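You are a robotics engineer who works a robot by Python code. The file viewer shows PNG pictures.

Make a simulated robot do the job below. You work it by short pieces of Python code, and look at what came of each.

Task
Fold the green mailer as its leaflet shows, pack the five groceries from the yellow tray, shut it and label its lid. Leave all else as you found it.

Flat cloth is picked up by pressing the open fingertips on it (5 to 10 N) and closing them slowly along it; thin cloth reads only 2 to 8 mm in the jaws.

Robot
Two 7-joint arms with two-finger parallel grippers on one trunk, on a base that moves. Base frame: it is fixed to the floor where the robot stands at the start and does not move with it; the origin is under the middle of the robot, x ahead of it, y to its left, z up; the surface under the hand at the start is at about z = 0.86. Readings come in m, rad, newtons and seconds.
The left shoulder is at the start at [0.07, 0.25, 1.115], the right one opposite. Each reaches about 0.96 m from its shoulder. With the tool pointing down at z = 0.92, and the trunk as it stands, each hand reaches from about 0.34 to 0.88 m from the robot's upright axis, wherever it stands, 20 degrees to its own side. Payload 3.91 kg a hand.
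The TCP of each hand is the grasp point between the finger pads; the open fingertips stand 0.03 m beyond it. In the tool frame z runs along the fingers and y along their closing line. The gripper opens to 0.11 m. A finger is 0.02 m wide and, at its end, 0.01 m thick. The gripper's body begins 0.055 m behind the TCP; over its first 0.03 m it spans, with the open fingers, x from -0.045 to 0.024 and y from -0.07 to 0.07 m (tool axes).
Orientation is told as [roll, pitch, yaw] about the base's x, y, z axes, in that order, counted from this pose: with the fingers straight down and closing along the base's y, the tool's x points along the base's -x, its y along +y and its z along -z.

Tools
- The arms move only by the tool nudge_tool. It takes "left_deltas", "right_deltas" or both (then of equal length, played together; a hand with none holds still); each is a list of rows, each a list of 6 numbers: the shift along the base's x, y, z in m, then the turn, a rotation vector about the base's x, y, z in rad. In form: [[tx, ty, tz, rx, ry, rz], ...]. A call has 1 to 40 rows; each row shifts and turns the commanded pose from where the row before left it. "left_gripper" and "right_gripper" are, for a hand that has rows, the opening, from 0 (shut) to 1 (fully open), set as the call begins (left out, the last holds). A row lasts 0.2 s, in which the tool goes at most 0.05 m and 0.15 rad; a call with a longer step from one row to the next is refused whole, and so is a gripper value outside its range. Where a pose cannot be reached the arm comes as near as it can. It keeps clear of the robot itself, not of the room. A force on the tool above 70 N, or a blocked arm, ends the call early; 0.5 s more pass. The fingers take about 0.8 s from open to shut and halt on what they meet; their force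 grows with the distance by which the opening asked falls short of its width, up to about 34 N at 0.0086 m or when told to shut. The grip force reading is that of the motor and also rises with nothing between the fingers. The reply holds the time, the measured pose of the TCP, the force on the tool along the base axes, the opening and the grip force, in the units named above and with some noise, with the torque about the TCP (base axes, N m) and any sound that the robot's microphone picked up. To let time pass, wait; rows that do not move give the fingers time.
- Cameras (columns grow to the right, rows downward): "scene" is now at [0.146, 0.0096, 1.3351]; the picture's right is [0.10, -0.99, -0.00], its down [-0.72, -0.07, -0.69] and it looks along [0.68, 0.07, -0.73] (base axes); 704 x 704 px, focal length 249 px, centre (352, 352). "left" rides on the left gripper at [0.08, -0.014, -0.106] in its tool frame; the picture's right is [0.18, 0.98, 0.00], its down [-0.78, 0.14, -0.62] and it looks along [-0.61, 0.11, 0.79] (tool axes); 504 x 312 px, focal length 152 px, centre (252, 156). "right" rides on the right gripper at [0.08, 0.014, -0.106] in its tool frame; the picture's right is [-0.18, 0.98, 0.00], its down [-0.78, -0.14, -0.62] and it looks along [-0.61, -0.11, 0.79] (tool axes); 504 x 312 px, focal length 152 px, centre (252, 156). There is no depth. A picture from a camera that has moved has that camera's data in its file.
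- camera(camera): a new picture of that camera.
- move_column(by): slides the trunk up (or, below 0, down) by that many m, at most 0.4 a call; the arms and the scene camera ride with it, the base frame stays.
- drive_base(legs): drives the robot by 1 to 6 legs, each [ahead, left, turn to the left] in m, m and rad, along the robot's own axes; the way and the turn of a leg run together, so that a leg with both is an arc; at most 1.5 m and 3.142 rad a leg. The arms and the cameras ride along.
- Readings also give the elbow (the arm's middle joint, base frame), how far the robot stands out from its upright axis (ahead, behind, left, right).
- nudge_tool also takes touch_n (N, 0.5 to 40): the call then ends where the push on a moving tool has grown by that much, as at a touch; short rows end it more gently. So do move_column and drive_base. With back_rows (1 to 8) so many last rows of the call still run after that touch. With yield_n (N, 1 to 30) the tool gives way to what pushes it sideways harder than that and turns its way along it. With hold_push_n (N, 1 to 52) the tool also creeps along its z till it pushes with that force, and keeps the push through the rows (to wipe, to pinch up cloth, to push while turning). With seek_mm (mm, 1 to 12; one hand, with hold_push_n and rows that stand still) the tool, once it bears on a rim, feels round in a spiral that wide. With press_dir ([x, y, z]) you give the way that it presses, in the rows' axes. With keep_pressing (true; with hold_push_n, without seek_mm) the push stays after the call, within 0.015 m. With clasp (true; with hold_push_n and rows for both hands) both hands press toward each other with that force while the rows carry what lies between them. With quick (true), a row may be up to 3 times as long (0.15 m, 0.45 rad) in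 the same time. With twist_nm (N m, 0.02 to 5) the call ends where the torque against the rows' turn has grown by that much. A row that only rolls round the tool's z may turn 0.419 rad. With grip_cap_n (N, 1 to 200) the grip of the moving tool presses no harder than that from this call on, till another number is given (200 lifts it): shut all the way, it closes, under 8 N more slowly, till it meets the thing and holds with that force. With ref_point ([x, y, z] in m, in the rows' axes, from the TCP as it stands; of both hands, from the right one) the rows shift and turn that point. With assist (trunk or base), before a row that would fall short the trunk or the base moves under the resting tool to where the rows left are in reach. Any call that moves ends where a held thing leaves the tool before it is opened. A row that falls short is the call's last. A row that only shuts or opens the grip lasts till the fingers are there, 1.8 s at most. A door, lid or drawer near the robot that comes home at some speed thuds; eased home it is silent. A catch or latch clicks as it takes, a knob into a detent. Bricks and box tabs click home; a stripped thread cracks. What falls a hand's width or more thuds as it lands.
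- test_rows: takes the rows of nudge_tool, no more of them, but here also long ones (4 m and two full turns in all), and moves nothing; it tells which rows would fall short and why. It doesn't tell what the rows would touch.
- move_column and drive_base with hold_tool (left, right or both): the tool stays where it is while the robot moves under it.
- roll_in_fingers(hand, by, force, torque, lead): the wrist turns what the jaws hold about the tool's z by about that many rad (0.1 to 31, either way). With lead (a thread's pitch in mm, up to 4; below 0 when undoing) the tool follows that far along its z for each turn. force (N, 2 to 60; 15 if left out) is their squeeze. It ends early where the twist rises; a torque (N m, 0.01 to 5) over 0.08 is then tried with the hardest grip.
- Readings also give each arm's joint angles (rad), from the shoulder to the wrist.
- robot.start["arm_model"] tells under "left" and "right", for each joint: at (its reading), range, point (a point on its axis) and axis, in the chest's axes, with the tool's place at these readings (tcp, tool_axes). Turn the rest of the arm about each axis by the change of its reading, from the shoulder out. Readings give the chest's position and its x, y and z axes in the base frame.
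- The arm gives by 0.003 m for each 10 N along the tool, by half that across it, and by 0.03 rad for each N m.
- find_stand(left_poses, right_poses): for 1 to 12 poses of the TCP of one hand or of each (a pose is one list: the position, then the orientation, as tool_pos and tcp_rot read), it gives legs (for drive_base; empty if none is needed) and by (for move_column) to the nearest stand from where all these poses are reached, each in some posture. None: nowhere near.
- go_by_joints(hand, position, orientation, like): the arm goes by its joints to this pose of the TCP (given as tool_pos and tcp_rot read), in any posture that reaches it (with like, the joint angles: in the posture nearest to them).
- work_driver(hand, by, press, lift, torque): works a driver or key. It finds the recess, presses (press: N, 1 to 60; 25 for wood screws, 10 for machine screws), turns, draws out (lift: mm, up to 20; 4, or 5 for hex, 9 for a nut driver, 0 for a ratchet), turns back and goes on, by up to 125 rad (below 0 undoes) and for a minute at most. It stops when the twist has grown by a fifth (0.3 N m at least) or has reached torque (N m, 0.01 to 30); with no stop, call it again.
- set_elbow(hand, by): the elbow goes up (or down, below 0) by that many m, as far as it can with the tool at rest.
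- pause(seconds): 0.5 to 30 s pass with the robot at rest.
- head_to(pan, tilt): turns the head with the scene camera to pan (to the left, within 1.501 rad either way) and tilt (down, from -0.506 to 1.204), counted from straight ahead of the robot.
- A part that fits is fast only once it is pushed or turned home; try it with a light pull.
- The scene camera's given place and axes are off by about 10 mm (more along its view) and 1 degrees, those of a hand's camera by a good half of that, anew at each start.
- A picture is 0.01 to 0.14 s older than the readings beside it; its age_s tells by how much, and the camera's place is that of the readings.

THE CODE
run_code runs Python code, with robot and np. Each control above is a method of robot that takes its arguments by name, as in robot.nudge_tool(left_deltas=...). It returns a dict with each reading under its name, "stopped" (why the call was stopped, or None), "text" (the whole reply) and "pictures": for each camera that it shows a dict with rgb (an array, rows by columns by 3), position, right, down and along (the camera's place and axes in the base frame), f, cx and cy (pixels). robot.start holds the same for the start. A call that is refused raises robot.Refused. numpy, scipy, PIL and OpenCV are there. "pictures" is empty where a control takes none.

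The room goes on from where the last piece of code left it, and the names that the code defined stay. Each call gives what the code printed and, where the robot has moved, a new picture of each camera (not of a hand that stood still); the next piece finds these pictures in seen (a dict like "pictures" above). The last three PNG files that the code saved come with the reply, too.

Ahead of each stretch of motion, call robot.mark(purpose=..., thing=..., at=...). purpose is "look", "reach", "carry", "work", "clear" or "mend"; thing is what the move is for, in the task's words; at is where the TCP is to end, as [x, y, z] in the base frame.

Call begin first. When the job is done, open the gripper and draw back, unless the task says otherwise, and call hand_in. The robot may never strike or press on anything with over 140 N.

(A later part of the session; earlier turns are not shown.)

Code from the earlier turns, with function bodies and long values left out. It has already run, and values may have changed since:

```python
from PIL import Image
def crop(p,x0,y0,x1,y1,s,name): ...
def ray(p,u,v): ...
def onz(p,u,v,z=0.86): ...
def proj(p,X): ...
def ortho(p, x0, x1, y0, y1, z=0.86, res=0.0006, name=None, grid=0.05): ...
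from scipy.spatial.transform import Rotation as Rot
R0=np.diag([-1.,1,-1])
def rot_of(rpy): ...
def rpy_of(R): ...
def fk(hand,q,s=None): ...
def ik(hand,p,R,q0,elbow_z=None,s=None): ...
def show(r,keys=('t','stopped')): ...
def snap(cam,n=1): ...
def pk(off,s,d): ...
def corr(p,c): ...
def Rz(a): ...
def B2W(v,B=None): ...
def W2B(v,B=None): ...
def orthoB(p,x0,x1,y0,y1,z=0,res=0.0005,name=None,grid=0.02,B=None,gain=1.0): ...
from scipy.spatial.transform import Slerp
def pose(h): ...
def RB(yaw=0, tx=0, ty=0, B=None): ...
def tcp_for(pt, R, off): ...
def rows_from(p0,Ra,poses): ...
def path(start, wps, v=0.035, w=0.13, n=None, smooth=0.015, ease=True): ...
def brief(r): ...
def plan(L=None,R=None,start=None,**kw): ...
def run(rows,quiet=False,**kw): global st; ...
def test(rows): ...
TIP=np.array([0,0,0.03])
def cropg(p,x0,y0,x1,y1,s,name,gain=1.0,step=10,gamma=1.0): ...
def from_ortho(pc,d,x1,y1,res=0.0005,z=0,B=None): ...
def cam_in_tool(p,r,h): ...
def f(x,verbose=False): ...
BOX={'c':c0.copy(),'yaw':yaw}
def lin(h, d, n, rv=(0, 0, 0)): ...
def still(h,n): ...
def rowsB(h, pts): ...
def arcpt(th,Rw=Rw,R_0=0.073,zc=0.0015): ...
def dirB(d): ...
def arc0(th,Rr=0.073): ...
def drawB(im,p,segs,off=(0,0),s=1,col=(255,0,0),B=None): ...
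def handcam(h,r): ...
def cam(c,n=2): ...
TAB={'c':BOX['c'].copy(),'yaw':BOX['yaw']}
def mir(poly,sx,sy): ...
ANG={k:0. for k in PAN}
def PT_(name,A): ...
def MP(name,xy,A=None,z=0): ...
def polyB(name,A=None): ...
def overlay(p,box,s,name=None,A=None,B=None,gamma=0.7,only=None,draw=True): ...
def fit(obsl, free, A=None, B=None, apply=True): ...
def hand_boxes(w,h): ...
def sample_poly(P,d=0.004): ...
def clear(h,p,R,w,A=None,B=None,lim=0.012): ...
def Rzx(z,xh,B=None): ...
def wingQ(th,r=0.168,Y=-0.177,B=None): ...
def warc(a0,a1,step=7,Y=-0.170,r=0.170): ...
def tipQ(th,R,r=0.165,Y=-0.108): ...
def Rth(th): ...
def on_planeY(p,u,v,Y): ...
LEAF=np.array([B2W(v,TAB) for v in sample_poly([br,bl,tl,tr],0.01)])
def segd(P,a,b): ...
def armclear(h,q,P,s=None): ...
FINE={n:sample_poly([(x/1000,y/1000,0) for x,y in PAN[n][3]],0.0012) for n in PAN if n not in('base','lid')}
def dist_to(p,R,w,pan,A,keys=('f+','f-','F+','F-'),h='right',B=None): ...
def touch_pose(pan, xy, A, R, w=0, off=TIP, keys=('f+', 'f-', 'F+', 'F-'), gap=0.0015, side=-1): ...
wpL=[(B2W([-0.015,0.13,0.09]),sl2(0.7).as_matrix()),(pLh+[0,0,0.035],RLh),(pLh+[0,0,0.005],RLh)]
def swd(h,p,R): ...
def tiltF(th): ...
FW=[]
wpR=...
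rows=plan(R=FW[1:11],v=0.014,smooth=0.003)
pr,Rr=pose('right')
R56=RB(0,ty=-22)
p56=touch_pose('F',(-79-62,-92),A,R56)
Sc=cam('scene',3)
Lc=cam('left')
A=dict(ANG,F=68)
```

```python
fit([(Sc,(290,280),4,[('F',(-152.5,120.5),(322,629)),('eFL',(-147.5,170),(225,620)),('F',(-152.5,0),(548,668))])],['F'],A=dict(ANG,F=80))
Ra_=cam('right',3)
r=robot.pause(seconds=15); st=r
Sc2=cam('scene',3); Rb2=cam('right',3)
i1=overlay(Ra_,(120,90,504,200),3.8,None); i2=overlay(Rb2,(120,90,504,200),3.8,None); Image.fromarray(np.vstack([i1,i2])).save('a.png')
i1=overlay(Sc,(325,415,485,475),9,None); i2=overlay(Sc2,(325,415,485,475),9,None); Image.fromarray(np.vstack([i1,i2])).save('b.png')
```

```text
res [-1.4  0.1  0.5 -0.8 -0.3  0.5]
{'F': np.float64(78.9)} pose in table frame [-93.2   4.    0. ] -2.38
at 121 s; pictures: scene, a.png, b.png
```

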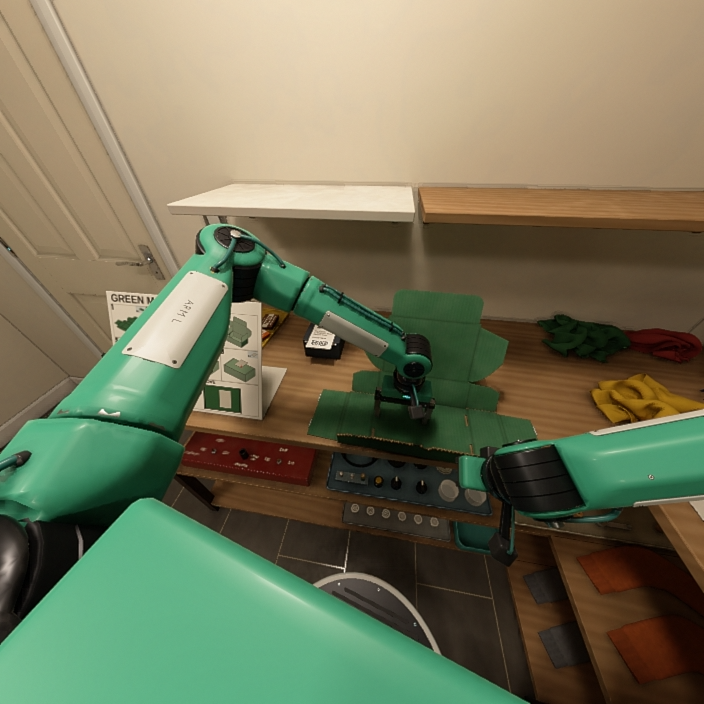

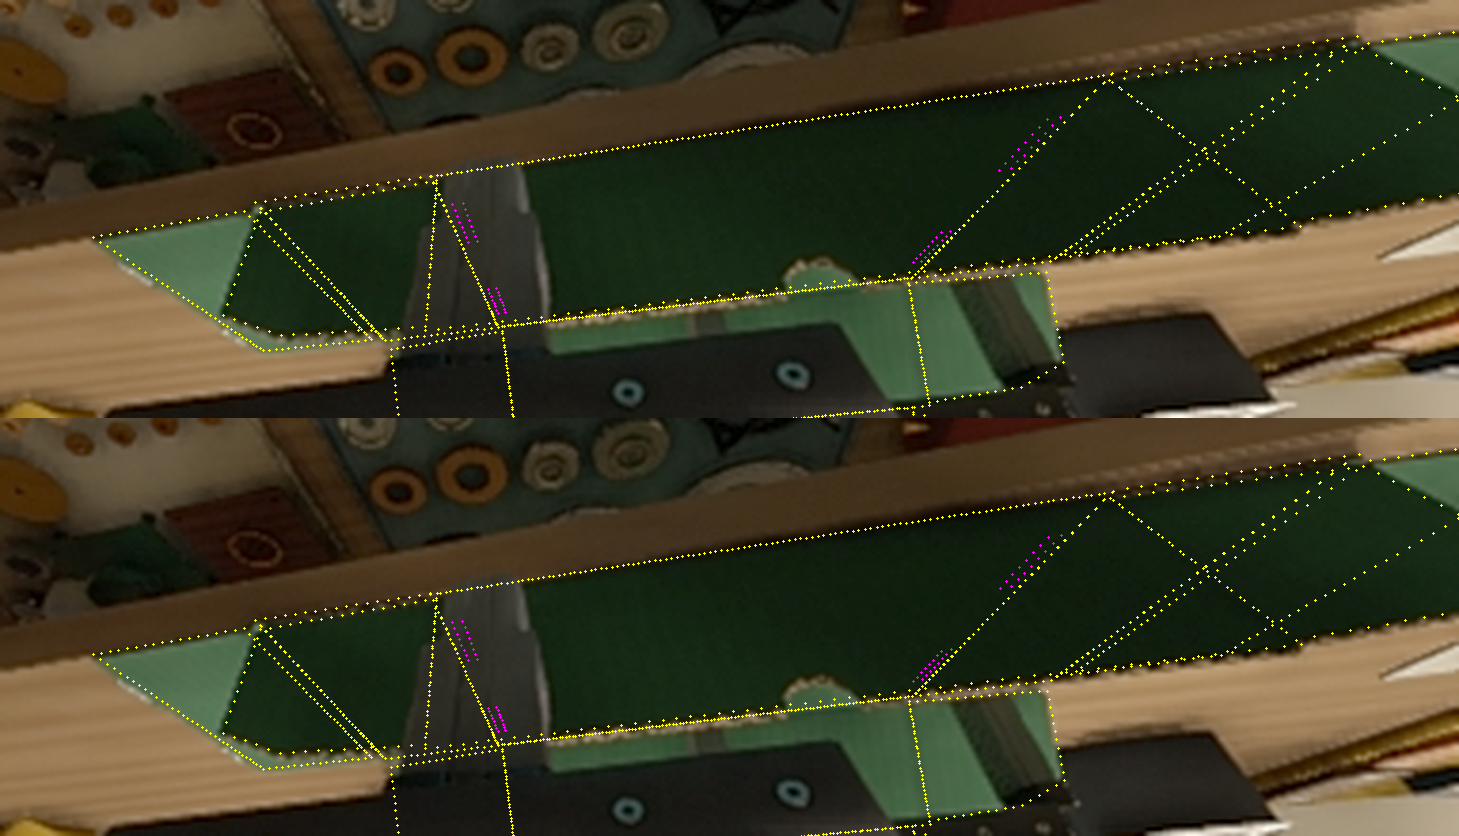

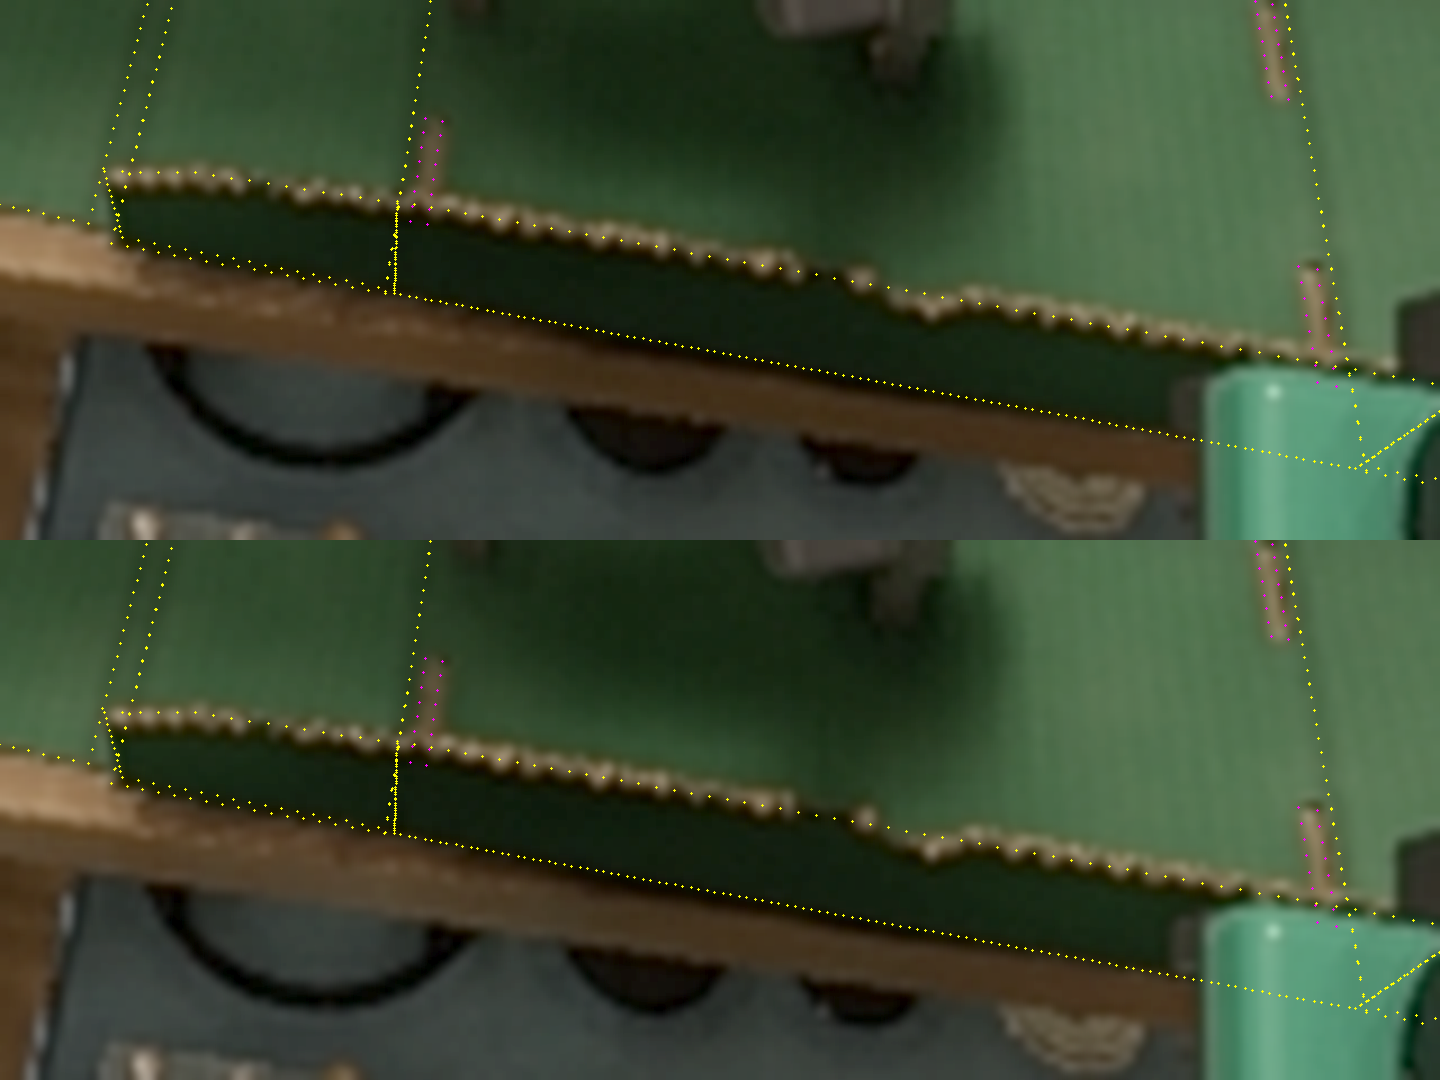

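```python
ANG.update(F=79,K=63.5,lid=2,wR=23)
def closest_pt(p,R,w,pan,A,h='right',keys=('f+','f-','F+','F-')):
    Rn,tn=PT_(pan,A); Pb=FINE[pan]@Rn.T+tn; W=Pb@Rz(BOX['yaw']).T+BOX['c']; T=(W-p)@R; hb=hand_boxes(w,h)
    d=np.min([np.linalg.norm(np.maximum(np.maximum(np.array(hb[k][0])-T,T-np.array(hb[k][1])),0),axis=1) for k in keys],0)
    return Pb[d<d.min()+0.0002].mean(0)
def ear_path(wall,side,R,angs,rad=52,hh=30,A0=None,verbose=True,h='right'):
    A0=dict(A0 or ANG); sx=-1 if wall=='F' else 1; sy=1 if side=='L' else -1; en='e'+wall+side; out=[]
    for e in angs:
        A=dict(A0); A[en]=e
        for it in range(3):
            p=touch_pose(en,(sx*(79+hh),sy*(120.5+rad)),A,R); c=closest_pt(p,R,0,en,A)
            Rn,_=PT_(en,A); n=Rn[:,2]; Rw_,_=PT_(wall,A); h0=MP(wall,(sx*79,sy*120.5),A); ax=Rw_@np.array([sy,0,0.])
            F=(0.075 if e>0 else 0)/(np.cross(c-h0,n)@ax); M=F*(np.cross(c-h0,n)@np.array([0,-sx,0.]))
            A[wall]=A0[wall]+np.degrees(M/(0.22 if wall=='F' else 0.19))
        p=touch_pose(en,(sx*(79+hh),sy*(120.5+rad)),A,R); out.append((p,R))
        if verbose: print(en,e,wall,round(A[wall]),'F',round(F,1),(W2B(p+R@TIP)*1000).round(),{k:v for k,v in clear(h,p,R,0,A,lim=0.01).items() if en not in k or k[0] not in 'fF'})
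    return out
RE=RB(0,tx=55)
EA=(-8,15,35,55,75,95,112,128)
PF=ear_path('F','R',RE,EA); PK=ear_path('K','R',RE,EA,A0=dict(ANG,eFR=76))
```

```text
eFR -8 F 79 F 0.0 [-112. -169.   24.] {}
eFR 15 F 94 F 1.5 [ -75. -174.   30.] {}
eFR 35 F 91 F 1.4 [ -59. -171.   30.] {}
eFR 55 F 86 F 1.3 [ -45. -160.   32.] {}
eFR 75 F 82 F 1.2 [ -36. -144.   36.] {}
eFR 95 F 78 F 1.7 [ -34. -124.   41.] {}
eFR 112 F 73 F 1.6 [ -38. -110.   44.] {}
eFR 128 F 69 F 1.5 [-46. -96.  45.] {}
eKR -8 K 64 F 0.0 [ 126. -168.   10.] {'f-:table': 4, 'body:table': 2}
eKR 15 K 80 F 1.5 [  84. -174.   30.] {}
eKR 35 K 76 F 1.4 [  69. -171.   34.] {}
eKR 55 K 71 F 1.3 [  56. -161.   40.] {}
eKR 75 K 67 F 1.2 [  47. -144.   46.] {}
eKR 95 K 62 F 1.6 [  47. -124.   51.] {}
eKR 112 K 56 F 1.5 [  53. -109.   53.] {}
eKR 128 K 52 F 1.4 [ 61. -95.  52.] {}
at 121 s; pictures: none, as the robot has not moved
```

```python
def tp(x,y,z,R): return (tcp_for(B2W([x,y,z]),R,TIP),R)
pr,Rr=pose('right'); sl3=Slerp([0,1],Rot.from_matrix([Rr,RE]))
wp1=[tp(-0.132,-0.13,0.042,sl3(0.5).as_matrix()),tp(-0.118,-0.169,0.030,RE)]
print([clear('right',p,R,0,lim=0.008) for p,R in path(pose('right'),wp1)])
A1=dict(ANG,eFR=76)
wp2=[tp(-0.036,-0.125,0.041,RE),tp(-0.030,-0.175,0.04,RE),tp(0.03,-0.218,0.038,RE),tp(0.115,-0.220,0.034,RE),tp(0.136,-0.20,0.030,RE),tp(0.133,-0.172,0.028,RE)]
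print([clear('right',p,R,0,A1,lim=0.008) for p,R in path(PF[-1],wp2,v=0.03,smooth=0.008)])
test(plan(R=wp1+PF[1:]+wp2+PK[1:],v=0.04))
robot.mark(purpose='reach',thing='green mailer: front right ear',at=wp1[-1][0].tolist())
run(plan(R=wp1),quiet=True)
robot.mark(purpose='work',thing='green mailer: fold the front right ear in',at=PF[-1][0].tolist())
rows=plan(R=PF[1:],v=0.016,smooth=0.004); rows['right_deltas']+=[[0.]*6]*10
r=run(rows)
Sc=cam('scene',2); Rc=cam('right')
A=dict(ANG,F=69,eFR=128)
overlay(Sc,(380,340,620,540),5,'a.png',A=A)
overlay(Rc,(0,0,504,230),3,'b.png',A=A)
```

```text
[{}, {}, {}, {}, {}, {}, {}, {}, {}]
[{'f+:eFR': 0, 'f-:eFR': -3, 'F+:eFR': -8, 'F-:eFR': -2}, {'f+:eFR': -1, 'f-:eFR': 3}, {}, {}, {}, {}, {}, {}, {}, {}, {}]
{'right_deltas': 24} every row is in reach
t=128.3 stopped=None
 left: B=[18.7 52.6 30.2] rpy=[ 0.  -0.2  9.9] F_B=[-0.5  3.5 27. ] T_B=[0.08 0.03 0.07] w=0.11 g=0.0 elb=[0.44 0.38 1.26]
 right: B=[ -44.6 -120.2   61.7] rpy=[55.1  0.1  9.9] F_B=[ 0.2 -0.2  0.6] T_B=[-0.   -0.02  0.01] w=0.0002 g=19.7 elb=[ 0.31 -0.56  1.12]
 >> right joints allow a turn about the tool's z of: [6.283, -0.175]
at 128 s; pictures: scene, right, a.png, b.png
```

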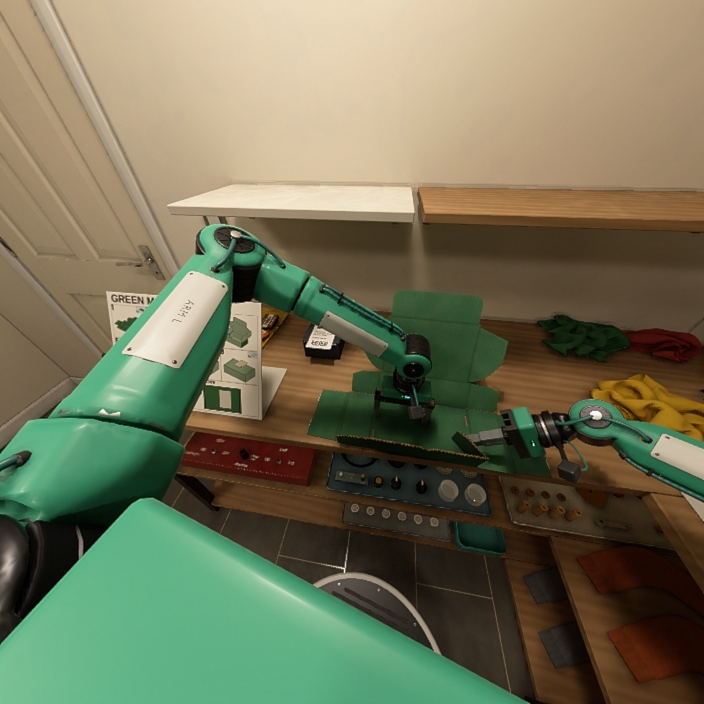

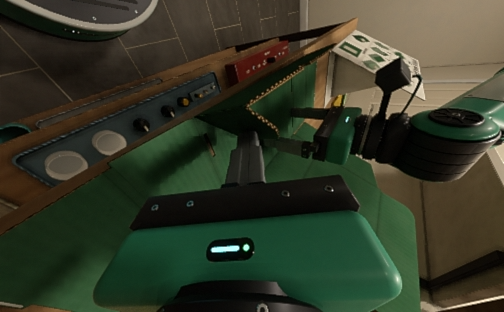

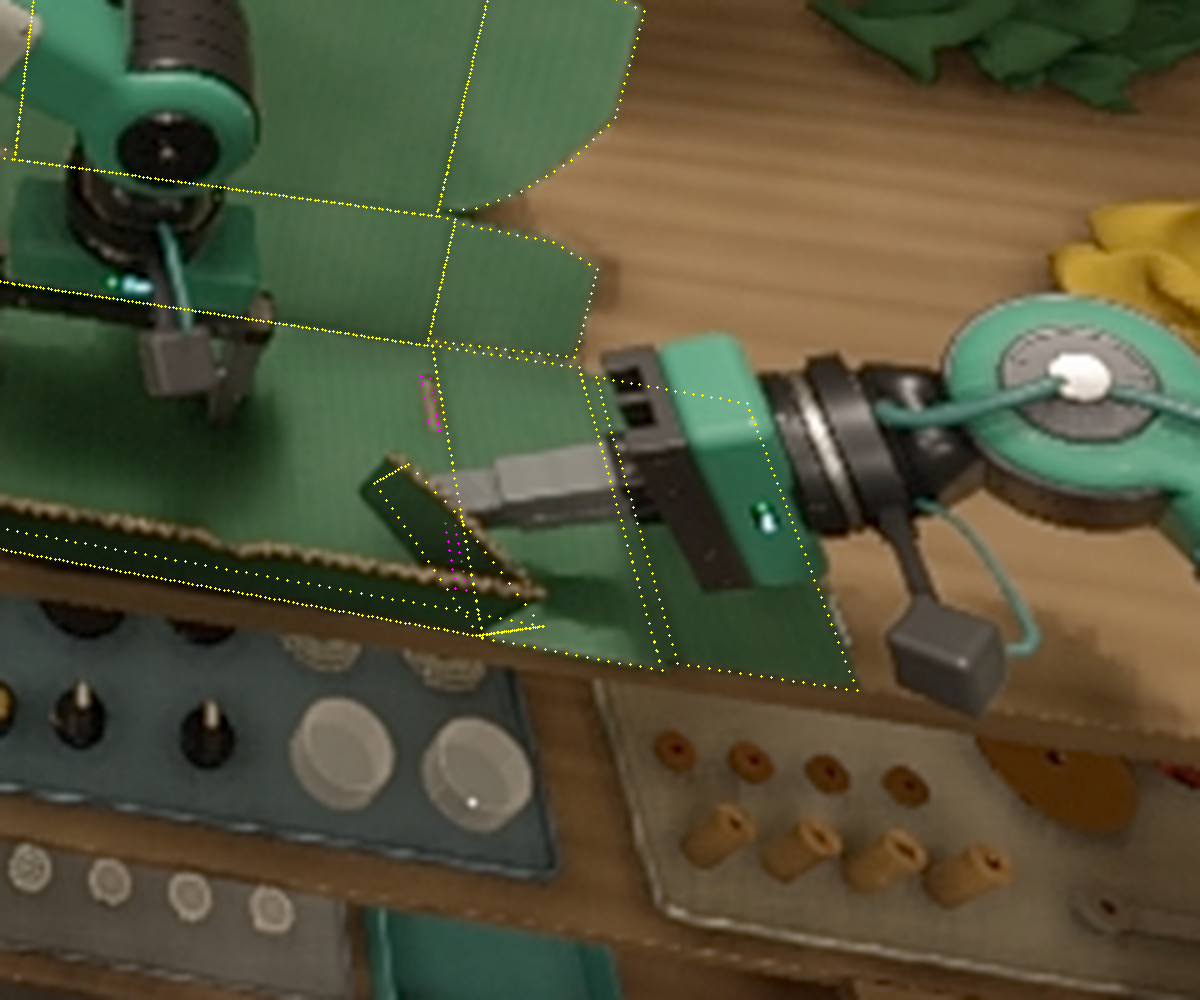

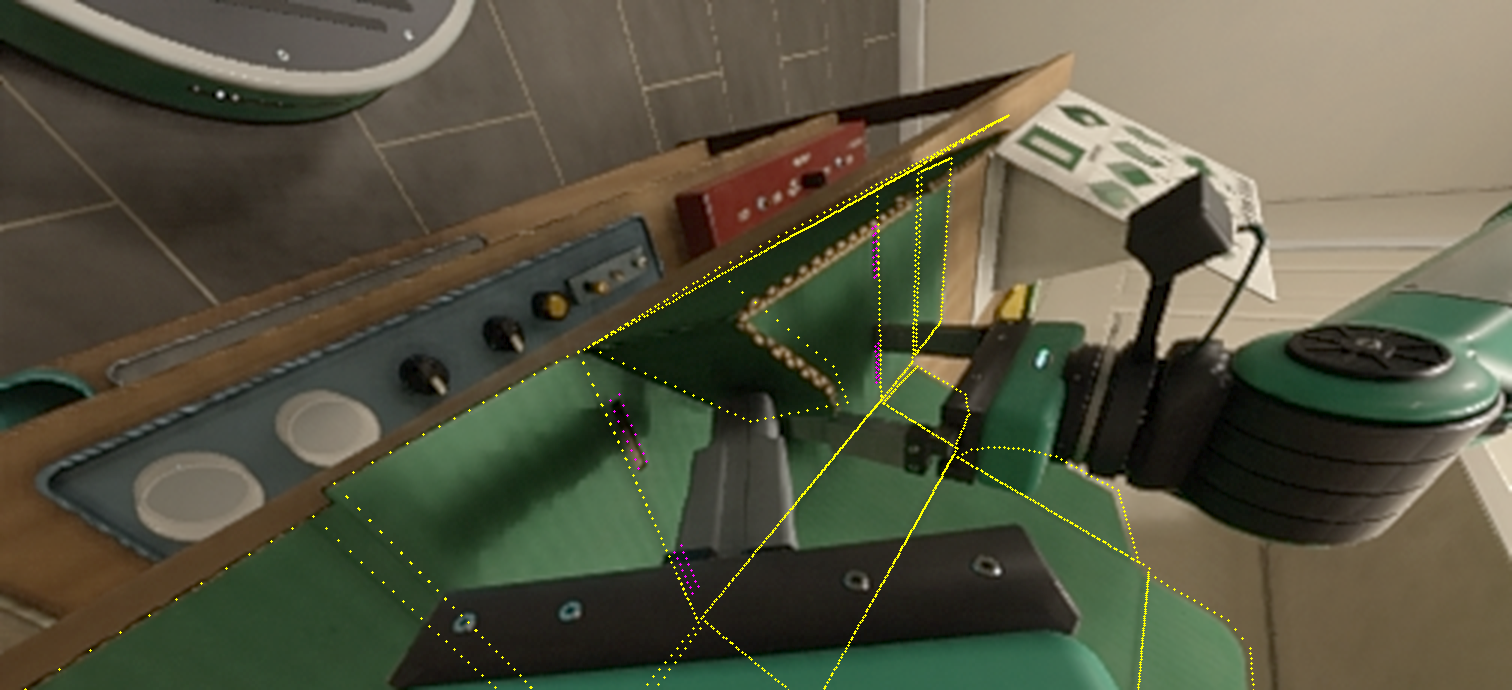

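```python
robot.mark(purpose='reach',thing='green mailer: back right ear',at=wp2[-1][0].tolist())
run(plan(R=wp2,v=0.03,smooth=0.008),quiet=True)
Sc0=cam('scene',2)
overlay(Sc0,(380,340,620,540),5,'c.png',A=dict(ANG,eFR=78))
PK=ear_path('K','R',RE,(15,35,55,75,95,112,124),A0=dict(ANG,eFR=76,K=68),verbose=False)
robot.mark(purpose='work',thing='green mailer: fold the back right ear in',at=PK[-1][0].tolist())
rows=plan(R=PK,v=0.016,smooth=0.004); rows['right_deltas']+=[[0.]*6]*10
r=run(rows)
Sc=cam('scene',2); Rc=cam('right')
A=dict(ANG,eFR=78,eKR=128,K=62)
overlay(Sc,(380,280,620,520),4.5,'a.png',A=A)
overlay(Rc,(0,0,504,230),3,'b.png',A=A)
```

```text
t=135.3 stopped=None
 left: B=[18.7 52.5 30.2] rpy=[ 0.  -0.2  9.9] F_B=[-0.8  2.8 27.2] T_B=[0.1  0.05 0.1 ] w=0.11 g=0.2 elb=[0.44 0.37 1.26]
 right: B=[  54.9 -123.5   67.9] rpy=[55.3  0.1  9.5] F_B=[ 0.8 -1.   0.8] T_B=[ 0.07  0.02 -0.04] w=0.0002 g=19.7 elb=[ 0.33 -0.48  0.99]
 >> right joints allow a turn about the tool's z of: [6.283, -0.349]
at 135 s; pictures: scene, right, c.png, a.png, b.png
```

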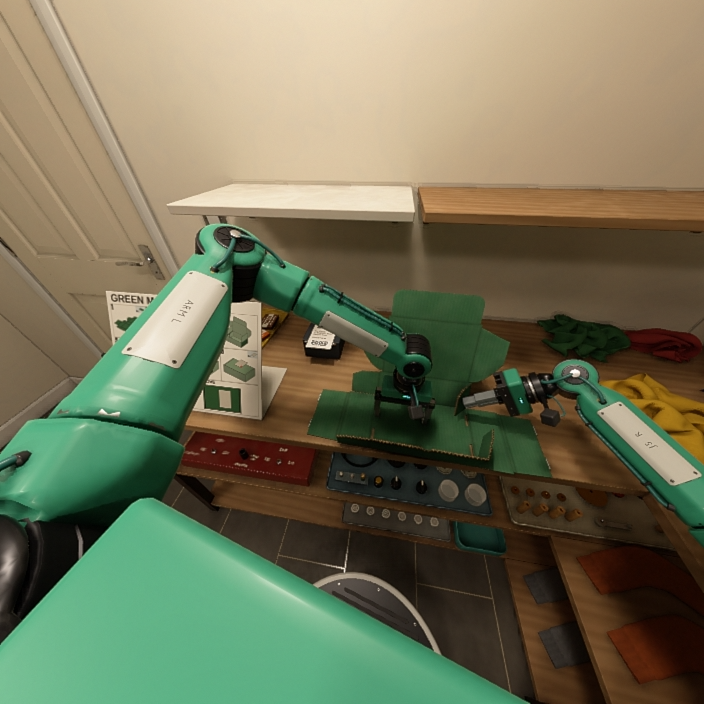

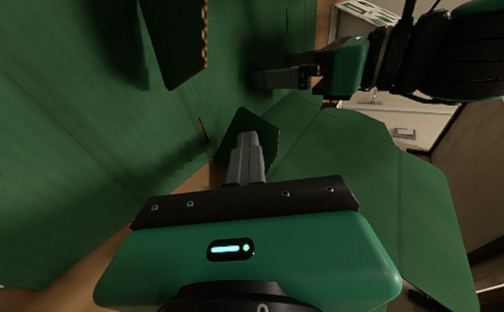

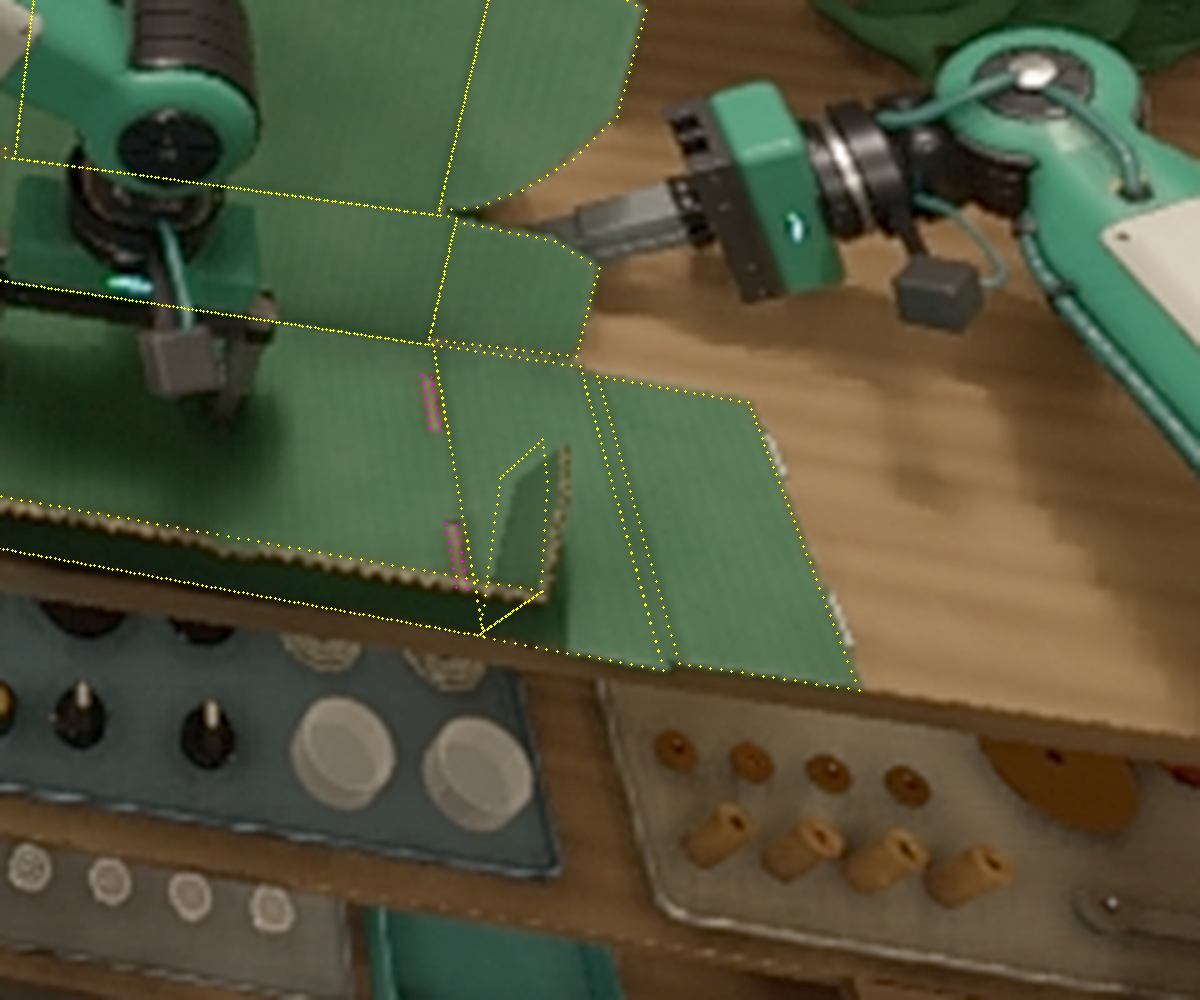

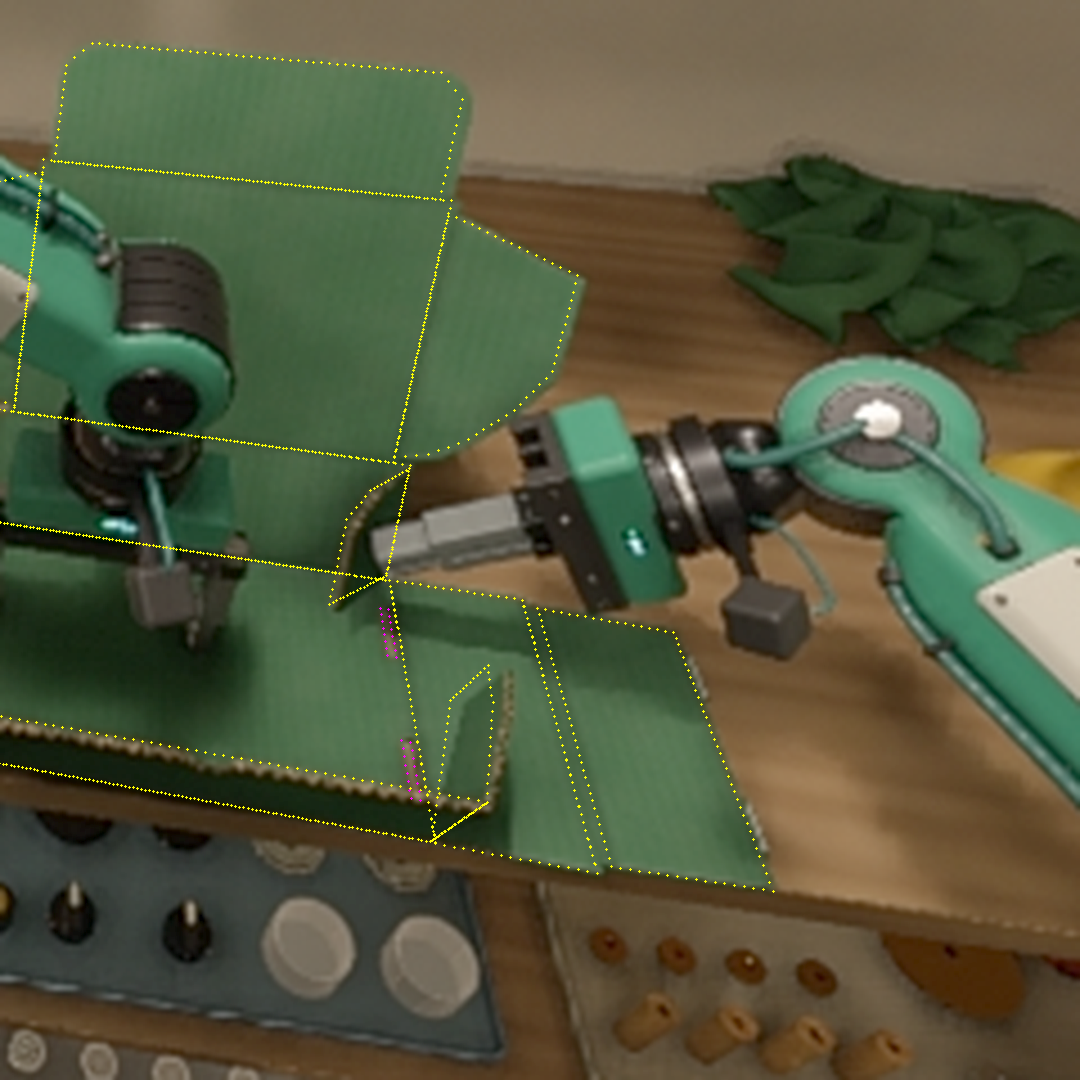

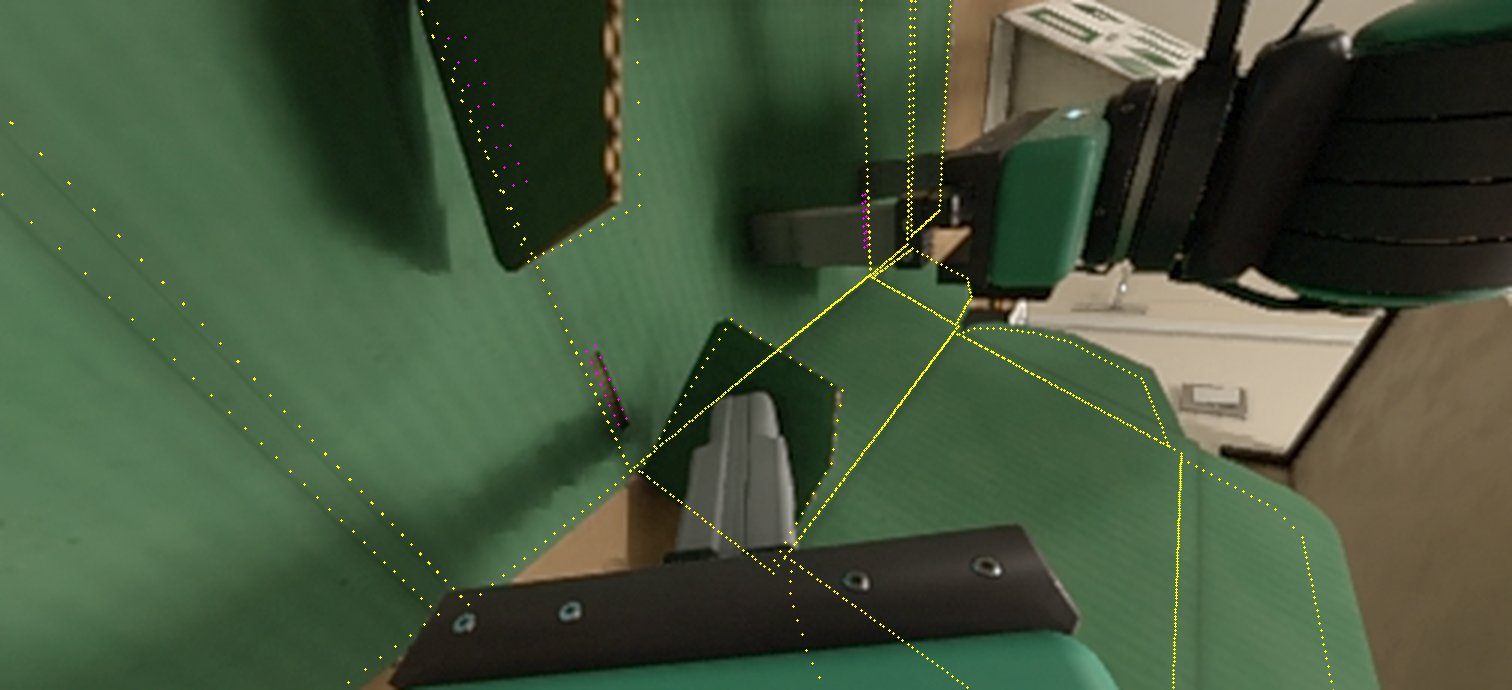

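```python
ANG.update(F=77,eFR=72,eKR=68,K=63.5)
def tilt2(yaw,tx,ty=0,zz=0):
    return Rz(BOX['yaw']+np.radians(zz))@Rot.from_rotvec(np.radians([tx,ty,0])).as_matrix()@Rz(np.radians(yaw))@R0
def box_pts(p,R,w,h):
    out=[]
    for lo,hi in hand_boxes(w,h).values():
        g=[np.linspace(lo[i],hi[i],max(2,int((hi[i]-lo[i])/0.012)+1)) for i in range(3)]
        out.append(np.stack(np.meshgrid(*g),-1).reshape(-1,3))
    return np.vstack(out)@R.T+p
def hand_d(p,R,w,h,P):
    T=(P-p)@R; return min(np.linalg.norm(np.maximum(np.maximum(np.array(lo)-T,T-np.array(hi)),0),axis=1).min() for lo,hi in hand_boxes(w,h).values())
RRh=RB(0); pRh=tcp_for(B2W([0.003,-0.04,0.001]),RRh,TIP); PR=box_pts(pRh,RRh,0.11,'right')
print(clear('right',pRh,RRh,0.11,lim=0.02))
for yaw_,tx,zz in((-90,-42,0),(-90,-42,-12),(0,-50,-15),(0,-45,-10)):
    RL=tilt2(yaw_,tx,0,zz); print('---',yaw_,tx,zz)
    q=np.array(st['left_joint angles'])
    for wall in 'FK':
        P=ear_path(wall,'L',RL,(-6,15,35,55,75,95,112,126),hh=34,A0=dict(ANG,eFL=72*(wall=='K'),K=66),verbose=(wall=='K'),h='left')
        res=[]
        for p,R in P:
            q=ik('left',p,R,q,elbow_z=1.35); c=armclear('left',q,LEAF); res.append((c['fore'],c['hand'],round(hand_d(p,R,0,'left',PR),3)))
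        print(wall,np.min(res,0),q.round(2))
```

```text
{'f+:base': 1, 'f-:base': 1, 'f-:sR': 18, 'f+:table': 3, 'f-:table': 3}
--- -90 -42 0
F [0.079 0.067 0.068] [ 2.06  0.7  -2.57  2.2   1.98 -0.11 -0.52]
eKL -6 K 66 F 0.0 [127. 169.  16.] {}
eKL 15 K 86 F 1.1 [ 84. 175.  34.] {}
eKL 35 K 80 F 1.4 [ 68. 172.  37.] {}
eKL 55 K 75 F 1.3 [ 55. 162.  42.] {}
eKL 75 K 70 F 1.2 [ 47. 145.  48.] {'body:wL': 8}
eKL 95 K 64 F 1.6 [ 46. 125.  54.] {}
eKL 112 K 58 F 1.5 [ 52. 111.  56.] {}
eKL 126 K 55 F 1.4 [60. 98. 55.] {}
K [-0.02   0.028  0.063] [ 2.03  0.64 -2.53  1.88  2.86 -0.32 -1.37]
--- -90 -42 -12
F [0.061 0.054 0.066] [ 2.06  0.67 -2.57  2.11  2.75 -0.27 -1.42]
eKL -6 K 66 F 0.0 [124. 169.  17.] {}
eKL 15 K 84 F 1.4 [ 83. 174.  34.] {}
eKL 35 K 79 F 1.4 [ 68. 171.  37.] {}
eKL 55 K 74 F 1.3 [ 55. 161.  42.] {'body:wL': -1, 'house:wL': 4}
eKL 75 K 70 F 1.2 [ 46. 143.  48.] {'body:wL': -2, 'house:wL': 6}
eKL 95 K 64 F 1.5 [ 46. 127.  54.] {'body:wL': 4}
eKL 112 K 59 F 1.4 [ 52. 112.  56.] {'body:wL': 4}
eKL 126 K 55 F 1.4 [59. 99. 56.] {'body:wL': 3}
K [-0.026  0.028  0.065] [ 1.98  0.63 -2.48  1.78  2.86 -0.53 -1.53]
--- 0 -50 -15
F [0.034 0.029 0.066] [ 1.94  0.78 -2.46  2.06  2.86 -0.37 -0.08]
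eKL -6 K 66 F 0.0 [118. 170.  20.] {'body:wL': 9}
eKL 15 K 83 F 1.5 [ 83. 174.  34.] {}
eKL 35 K 79 F 1.3 [ 67. 171.  37.] {'body:wL': 3}
eKL 55 K 74 F 1.2 [ 54. 160.  42.] {'house:wL': 9}
eKL 75 K 71 F 1.5 [ 45. 142.  48.] {}
eKL 95 K 64 F 1.5 [ 46. 127.  54.] {}
eKL 112 K 59 F 1.4 [ 52. 111.  56.] {}
eKL 126 K 55 F 1.4 [59. 98. 55.] {}
K [-0.053  0.026  0.064] [ 1.83  0.73 -2.32  1.73  2.86 -0.63 -0.07]
--- 0 -45 -10
F [0.055 0.042 0.067] [ 2.04  0.7  -2.56  2.12  2.86 -0.24  0.04]
eKL -6 K 66 F 0.0 [120. 170.  19.] {'body:wL': 2}
eKL 15 K 83 F 1.5 [ 83. 174.  34.] {'body:wL': 5}
eKL 35 K 79 F 1.4 [ 68. 171.  37.] {'body:wL': -2}
eKL 55 K 74 F 1.3 [ 54. 161.  42.] {'house:wL': 8}
eKL 75 K 69 F 1.2 [ 46. 143.  49.] {}
eKL 95 K 64 F 1.6 [ 46. 127.  54.] {}
eKL 112 K 59 F 1.4 [ 52. 111.  56.] {}
eKL 126 K 55 F 1.4 [59. 98. 55.] {}
K [-0.035  0.02   0.065] [ 1.94  0.68 -2.43  1.79  2.86 -0.51  0.03]
at 135 s; pictures: none, as the robot has not moved
```

```python
B3={'c':B2W([-0.058,-0.085,0],TAB),'yaw':TAB['yaw']-np.radians(1.0)}
pr,Rr=pose('right'); Rw8=RB(0,tx=8,B=B3); sl3=Slerp([0,1],Rot.from_matrix([Rr,Rw8]))
pwait=tcp_for(B2W([-0.005,-0.15,0.125],B3),Rw8,TIP)
wp=[tp(0.044,-0.125,0.052,RE),tp(0.036,-0.175,0.06,RE),tp(0.02,-0.215,0.10,sl3(0.4).as_matrix()),(pwait,Rw8)]
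print([clear('right',p,R,0,dict(ANG,eKR=68),lim=0.008) for p,R in path(pose('right'),wp,v=0.03,smooth=0.008)], clear('right',pwait,Rw8,0.11,ANG,B3,lim=0.03))
robot.mark(purpose='clear',thing='green mailer: off the back right ear',at=pwait.tolist())
run(plan(R=wp,v=0.03,smooth=0.008),quiet=True)
pl,Rl=pose('left'); d=(B3['c']-BOX['c'])/0.82; d[2]=0
robot.mark(purpose='work',thing='green mailer: slide it clear of the leaflet',at=(pl+d).tolist())
r=run(plan(L=[(pl+d,Rz(np.radians(2))@Rl)],v=0.016),hold_push_n=22)
Sc=cam('scene',3); Lc=cam('left'); Rc=cam('right')
overlay(Sc,(330,280,620,520),4.5,'a.png',B=B3)
overlay(Lc,(0,0,504,230),3,'b.png',B=B3)
overlay(Rc,(0,0,504,230),3,'c.png',B=B3)
```

```text
[{'f+:eKR': 6, 'f-:eKR': 0, 'F+:eKR': -6, 'F-:eKR': -7}, {'f+:eKR': -5, 'f-:eKR': -3, 'F+:eKR': 4}, {}, {}, {}, {}, {}, {}, {}, {}] {}
t=138.9 stopped=stopped in row 4 (left hand): the force on the tool passed its limit at 103 N (the readings are from after the stop); the commanded pose is now the measured one
 left: B=[25.6 36.7 31.9] rpy=[ 0.  -0.1  9.9] F_B=[ 0.9 -0.3  0.4] T_B=[0.01 0.04 0.03] w=0.1101 g=0.0 elb=[0.45 0.36 1.26]
 right: B=[  39.3 -243.3  153.5] rpy=[ 7.8 -0.1 11.1] F_B=[-0.4  0.7  0.3] T_B=[-0.01  0.05  0.  ] w=0.0002 g=20.0 elb=[ 0.36 -0.51  1.1 ]
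 >> left joints allow a turn about the tool's z of: [4.538, -1.571] | stops so far: 1, the hardest at 103 N | stopped in row 4 (left hand): the force on the tool passed its limit at 103 N (the readings are from after the stop); the commanded pose is now the measured one
at 139 s; hardest force stop 103 N; pictures: scene, right, left, a.png, b.png, c.png
```

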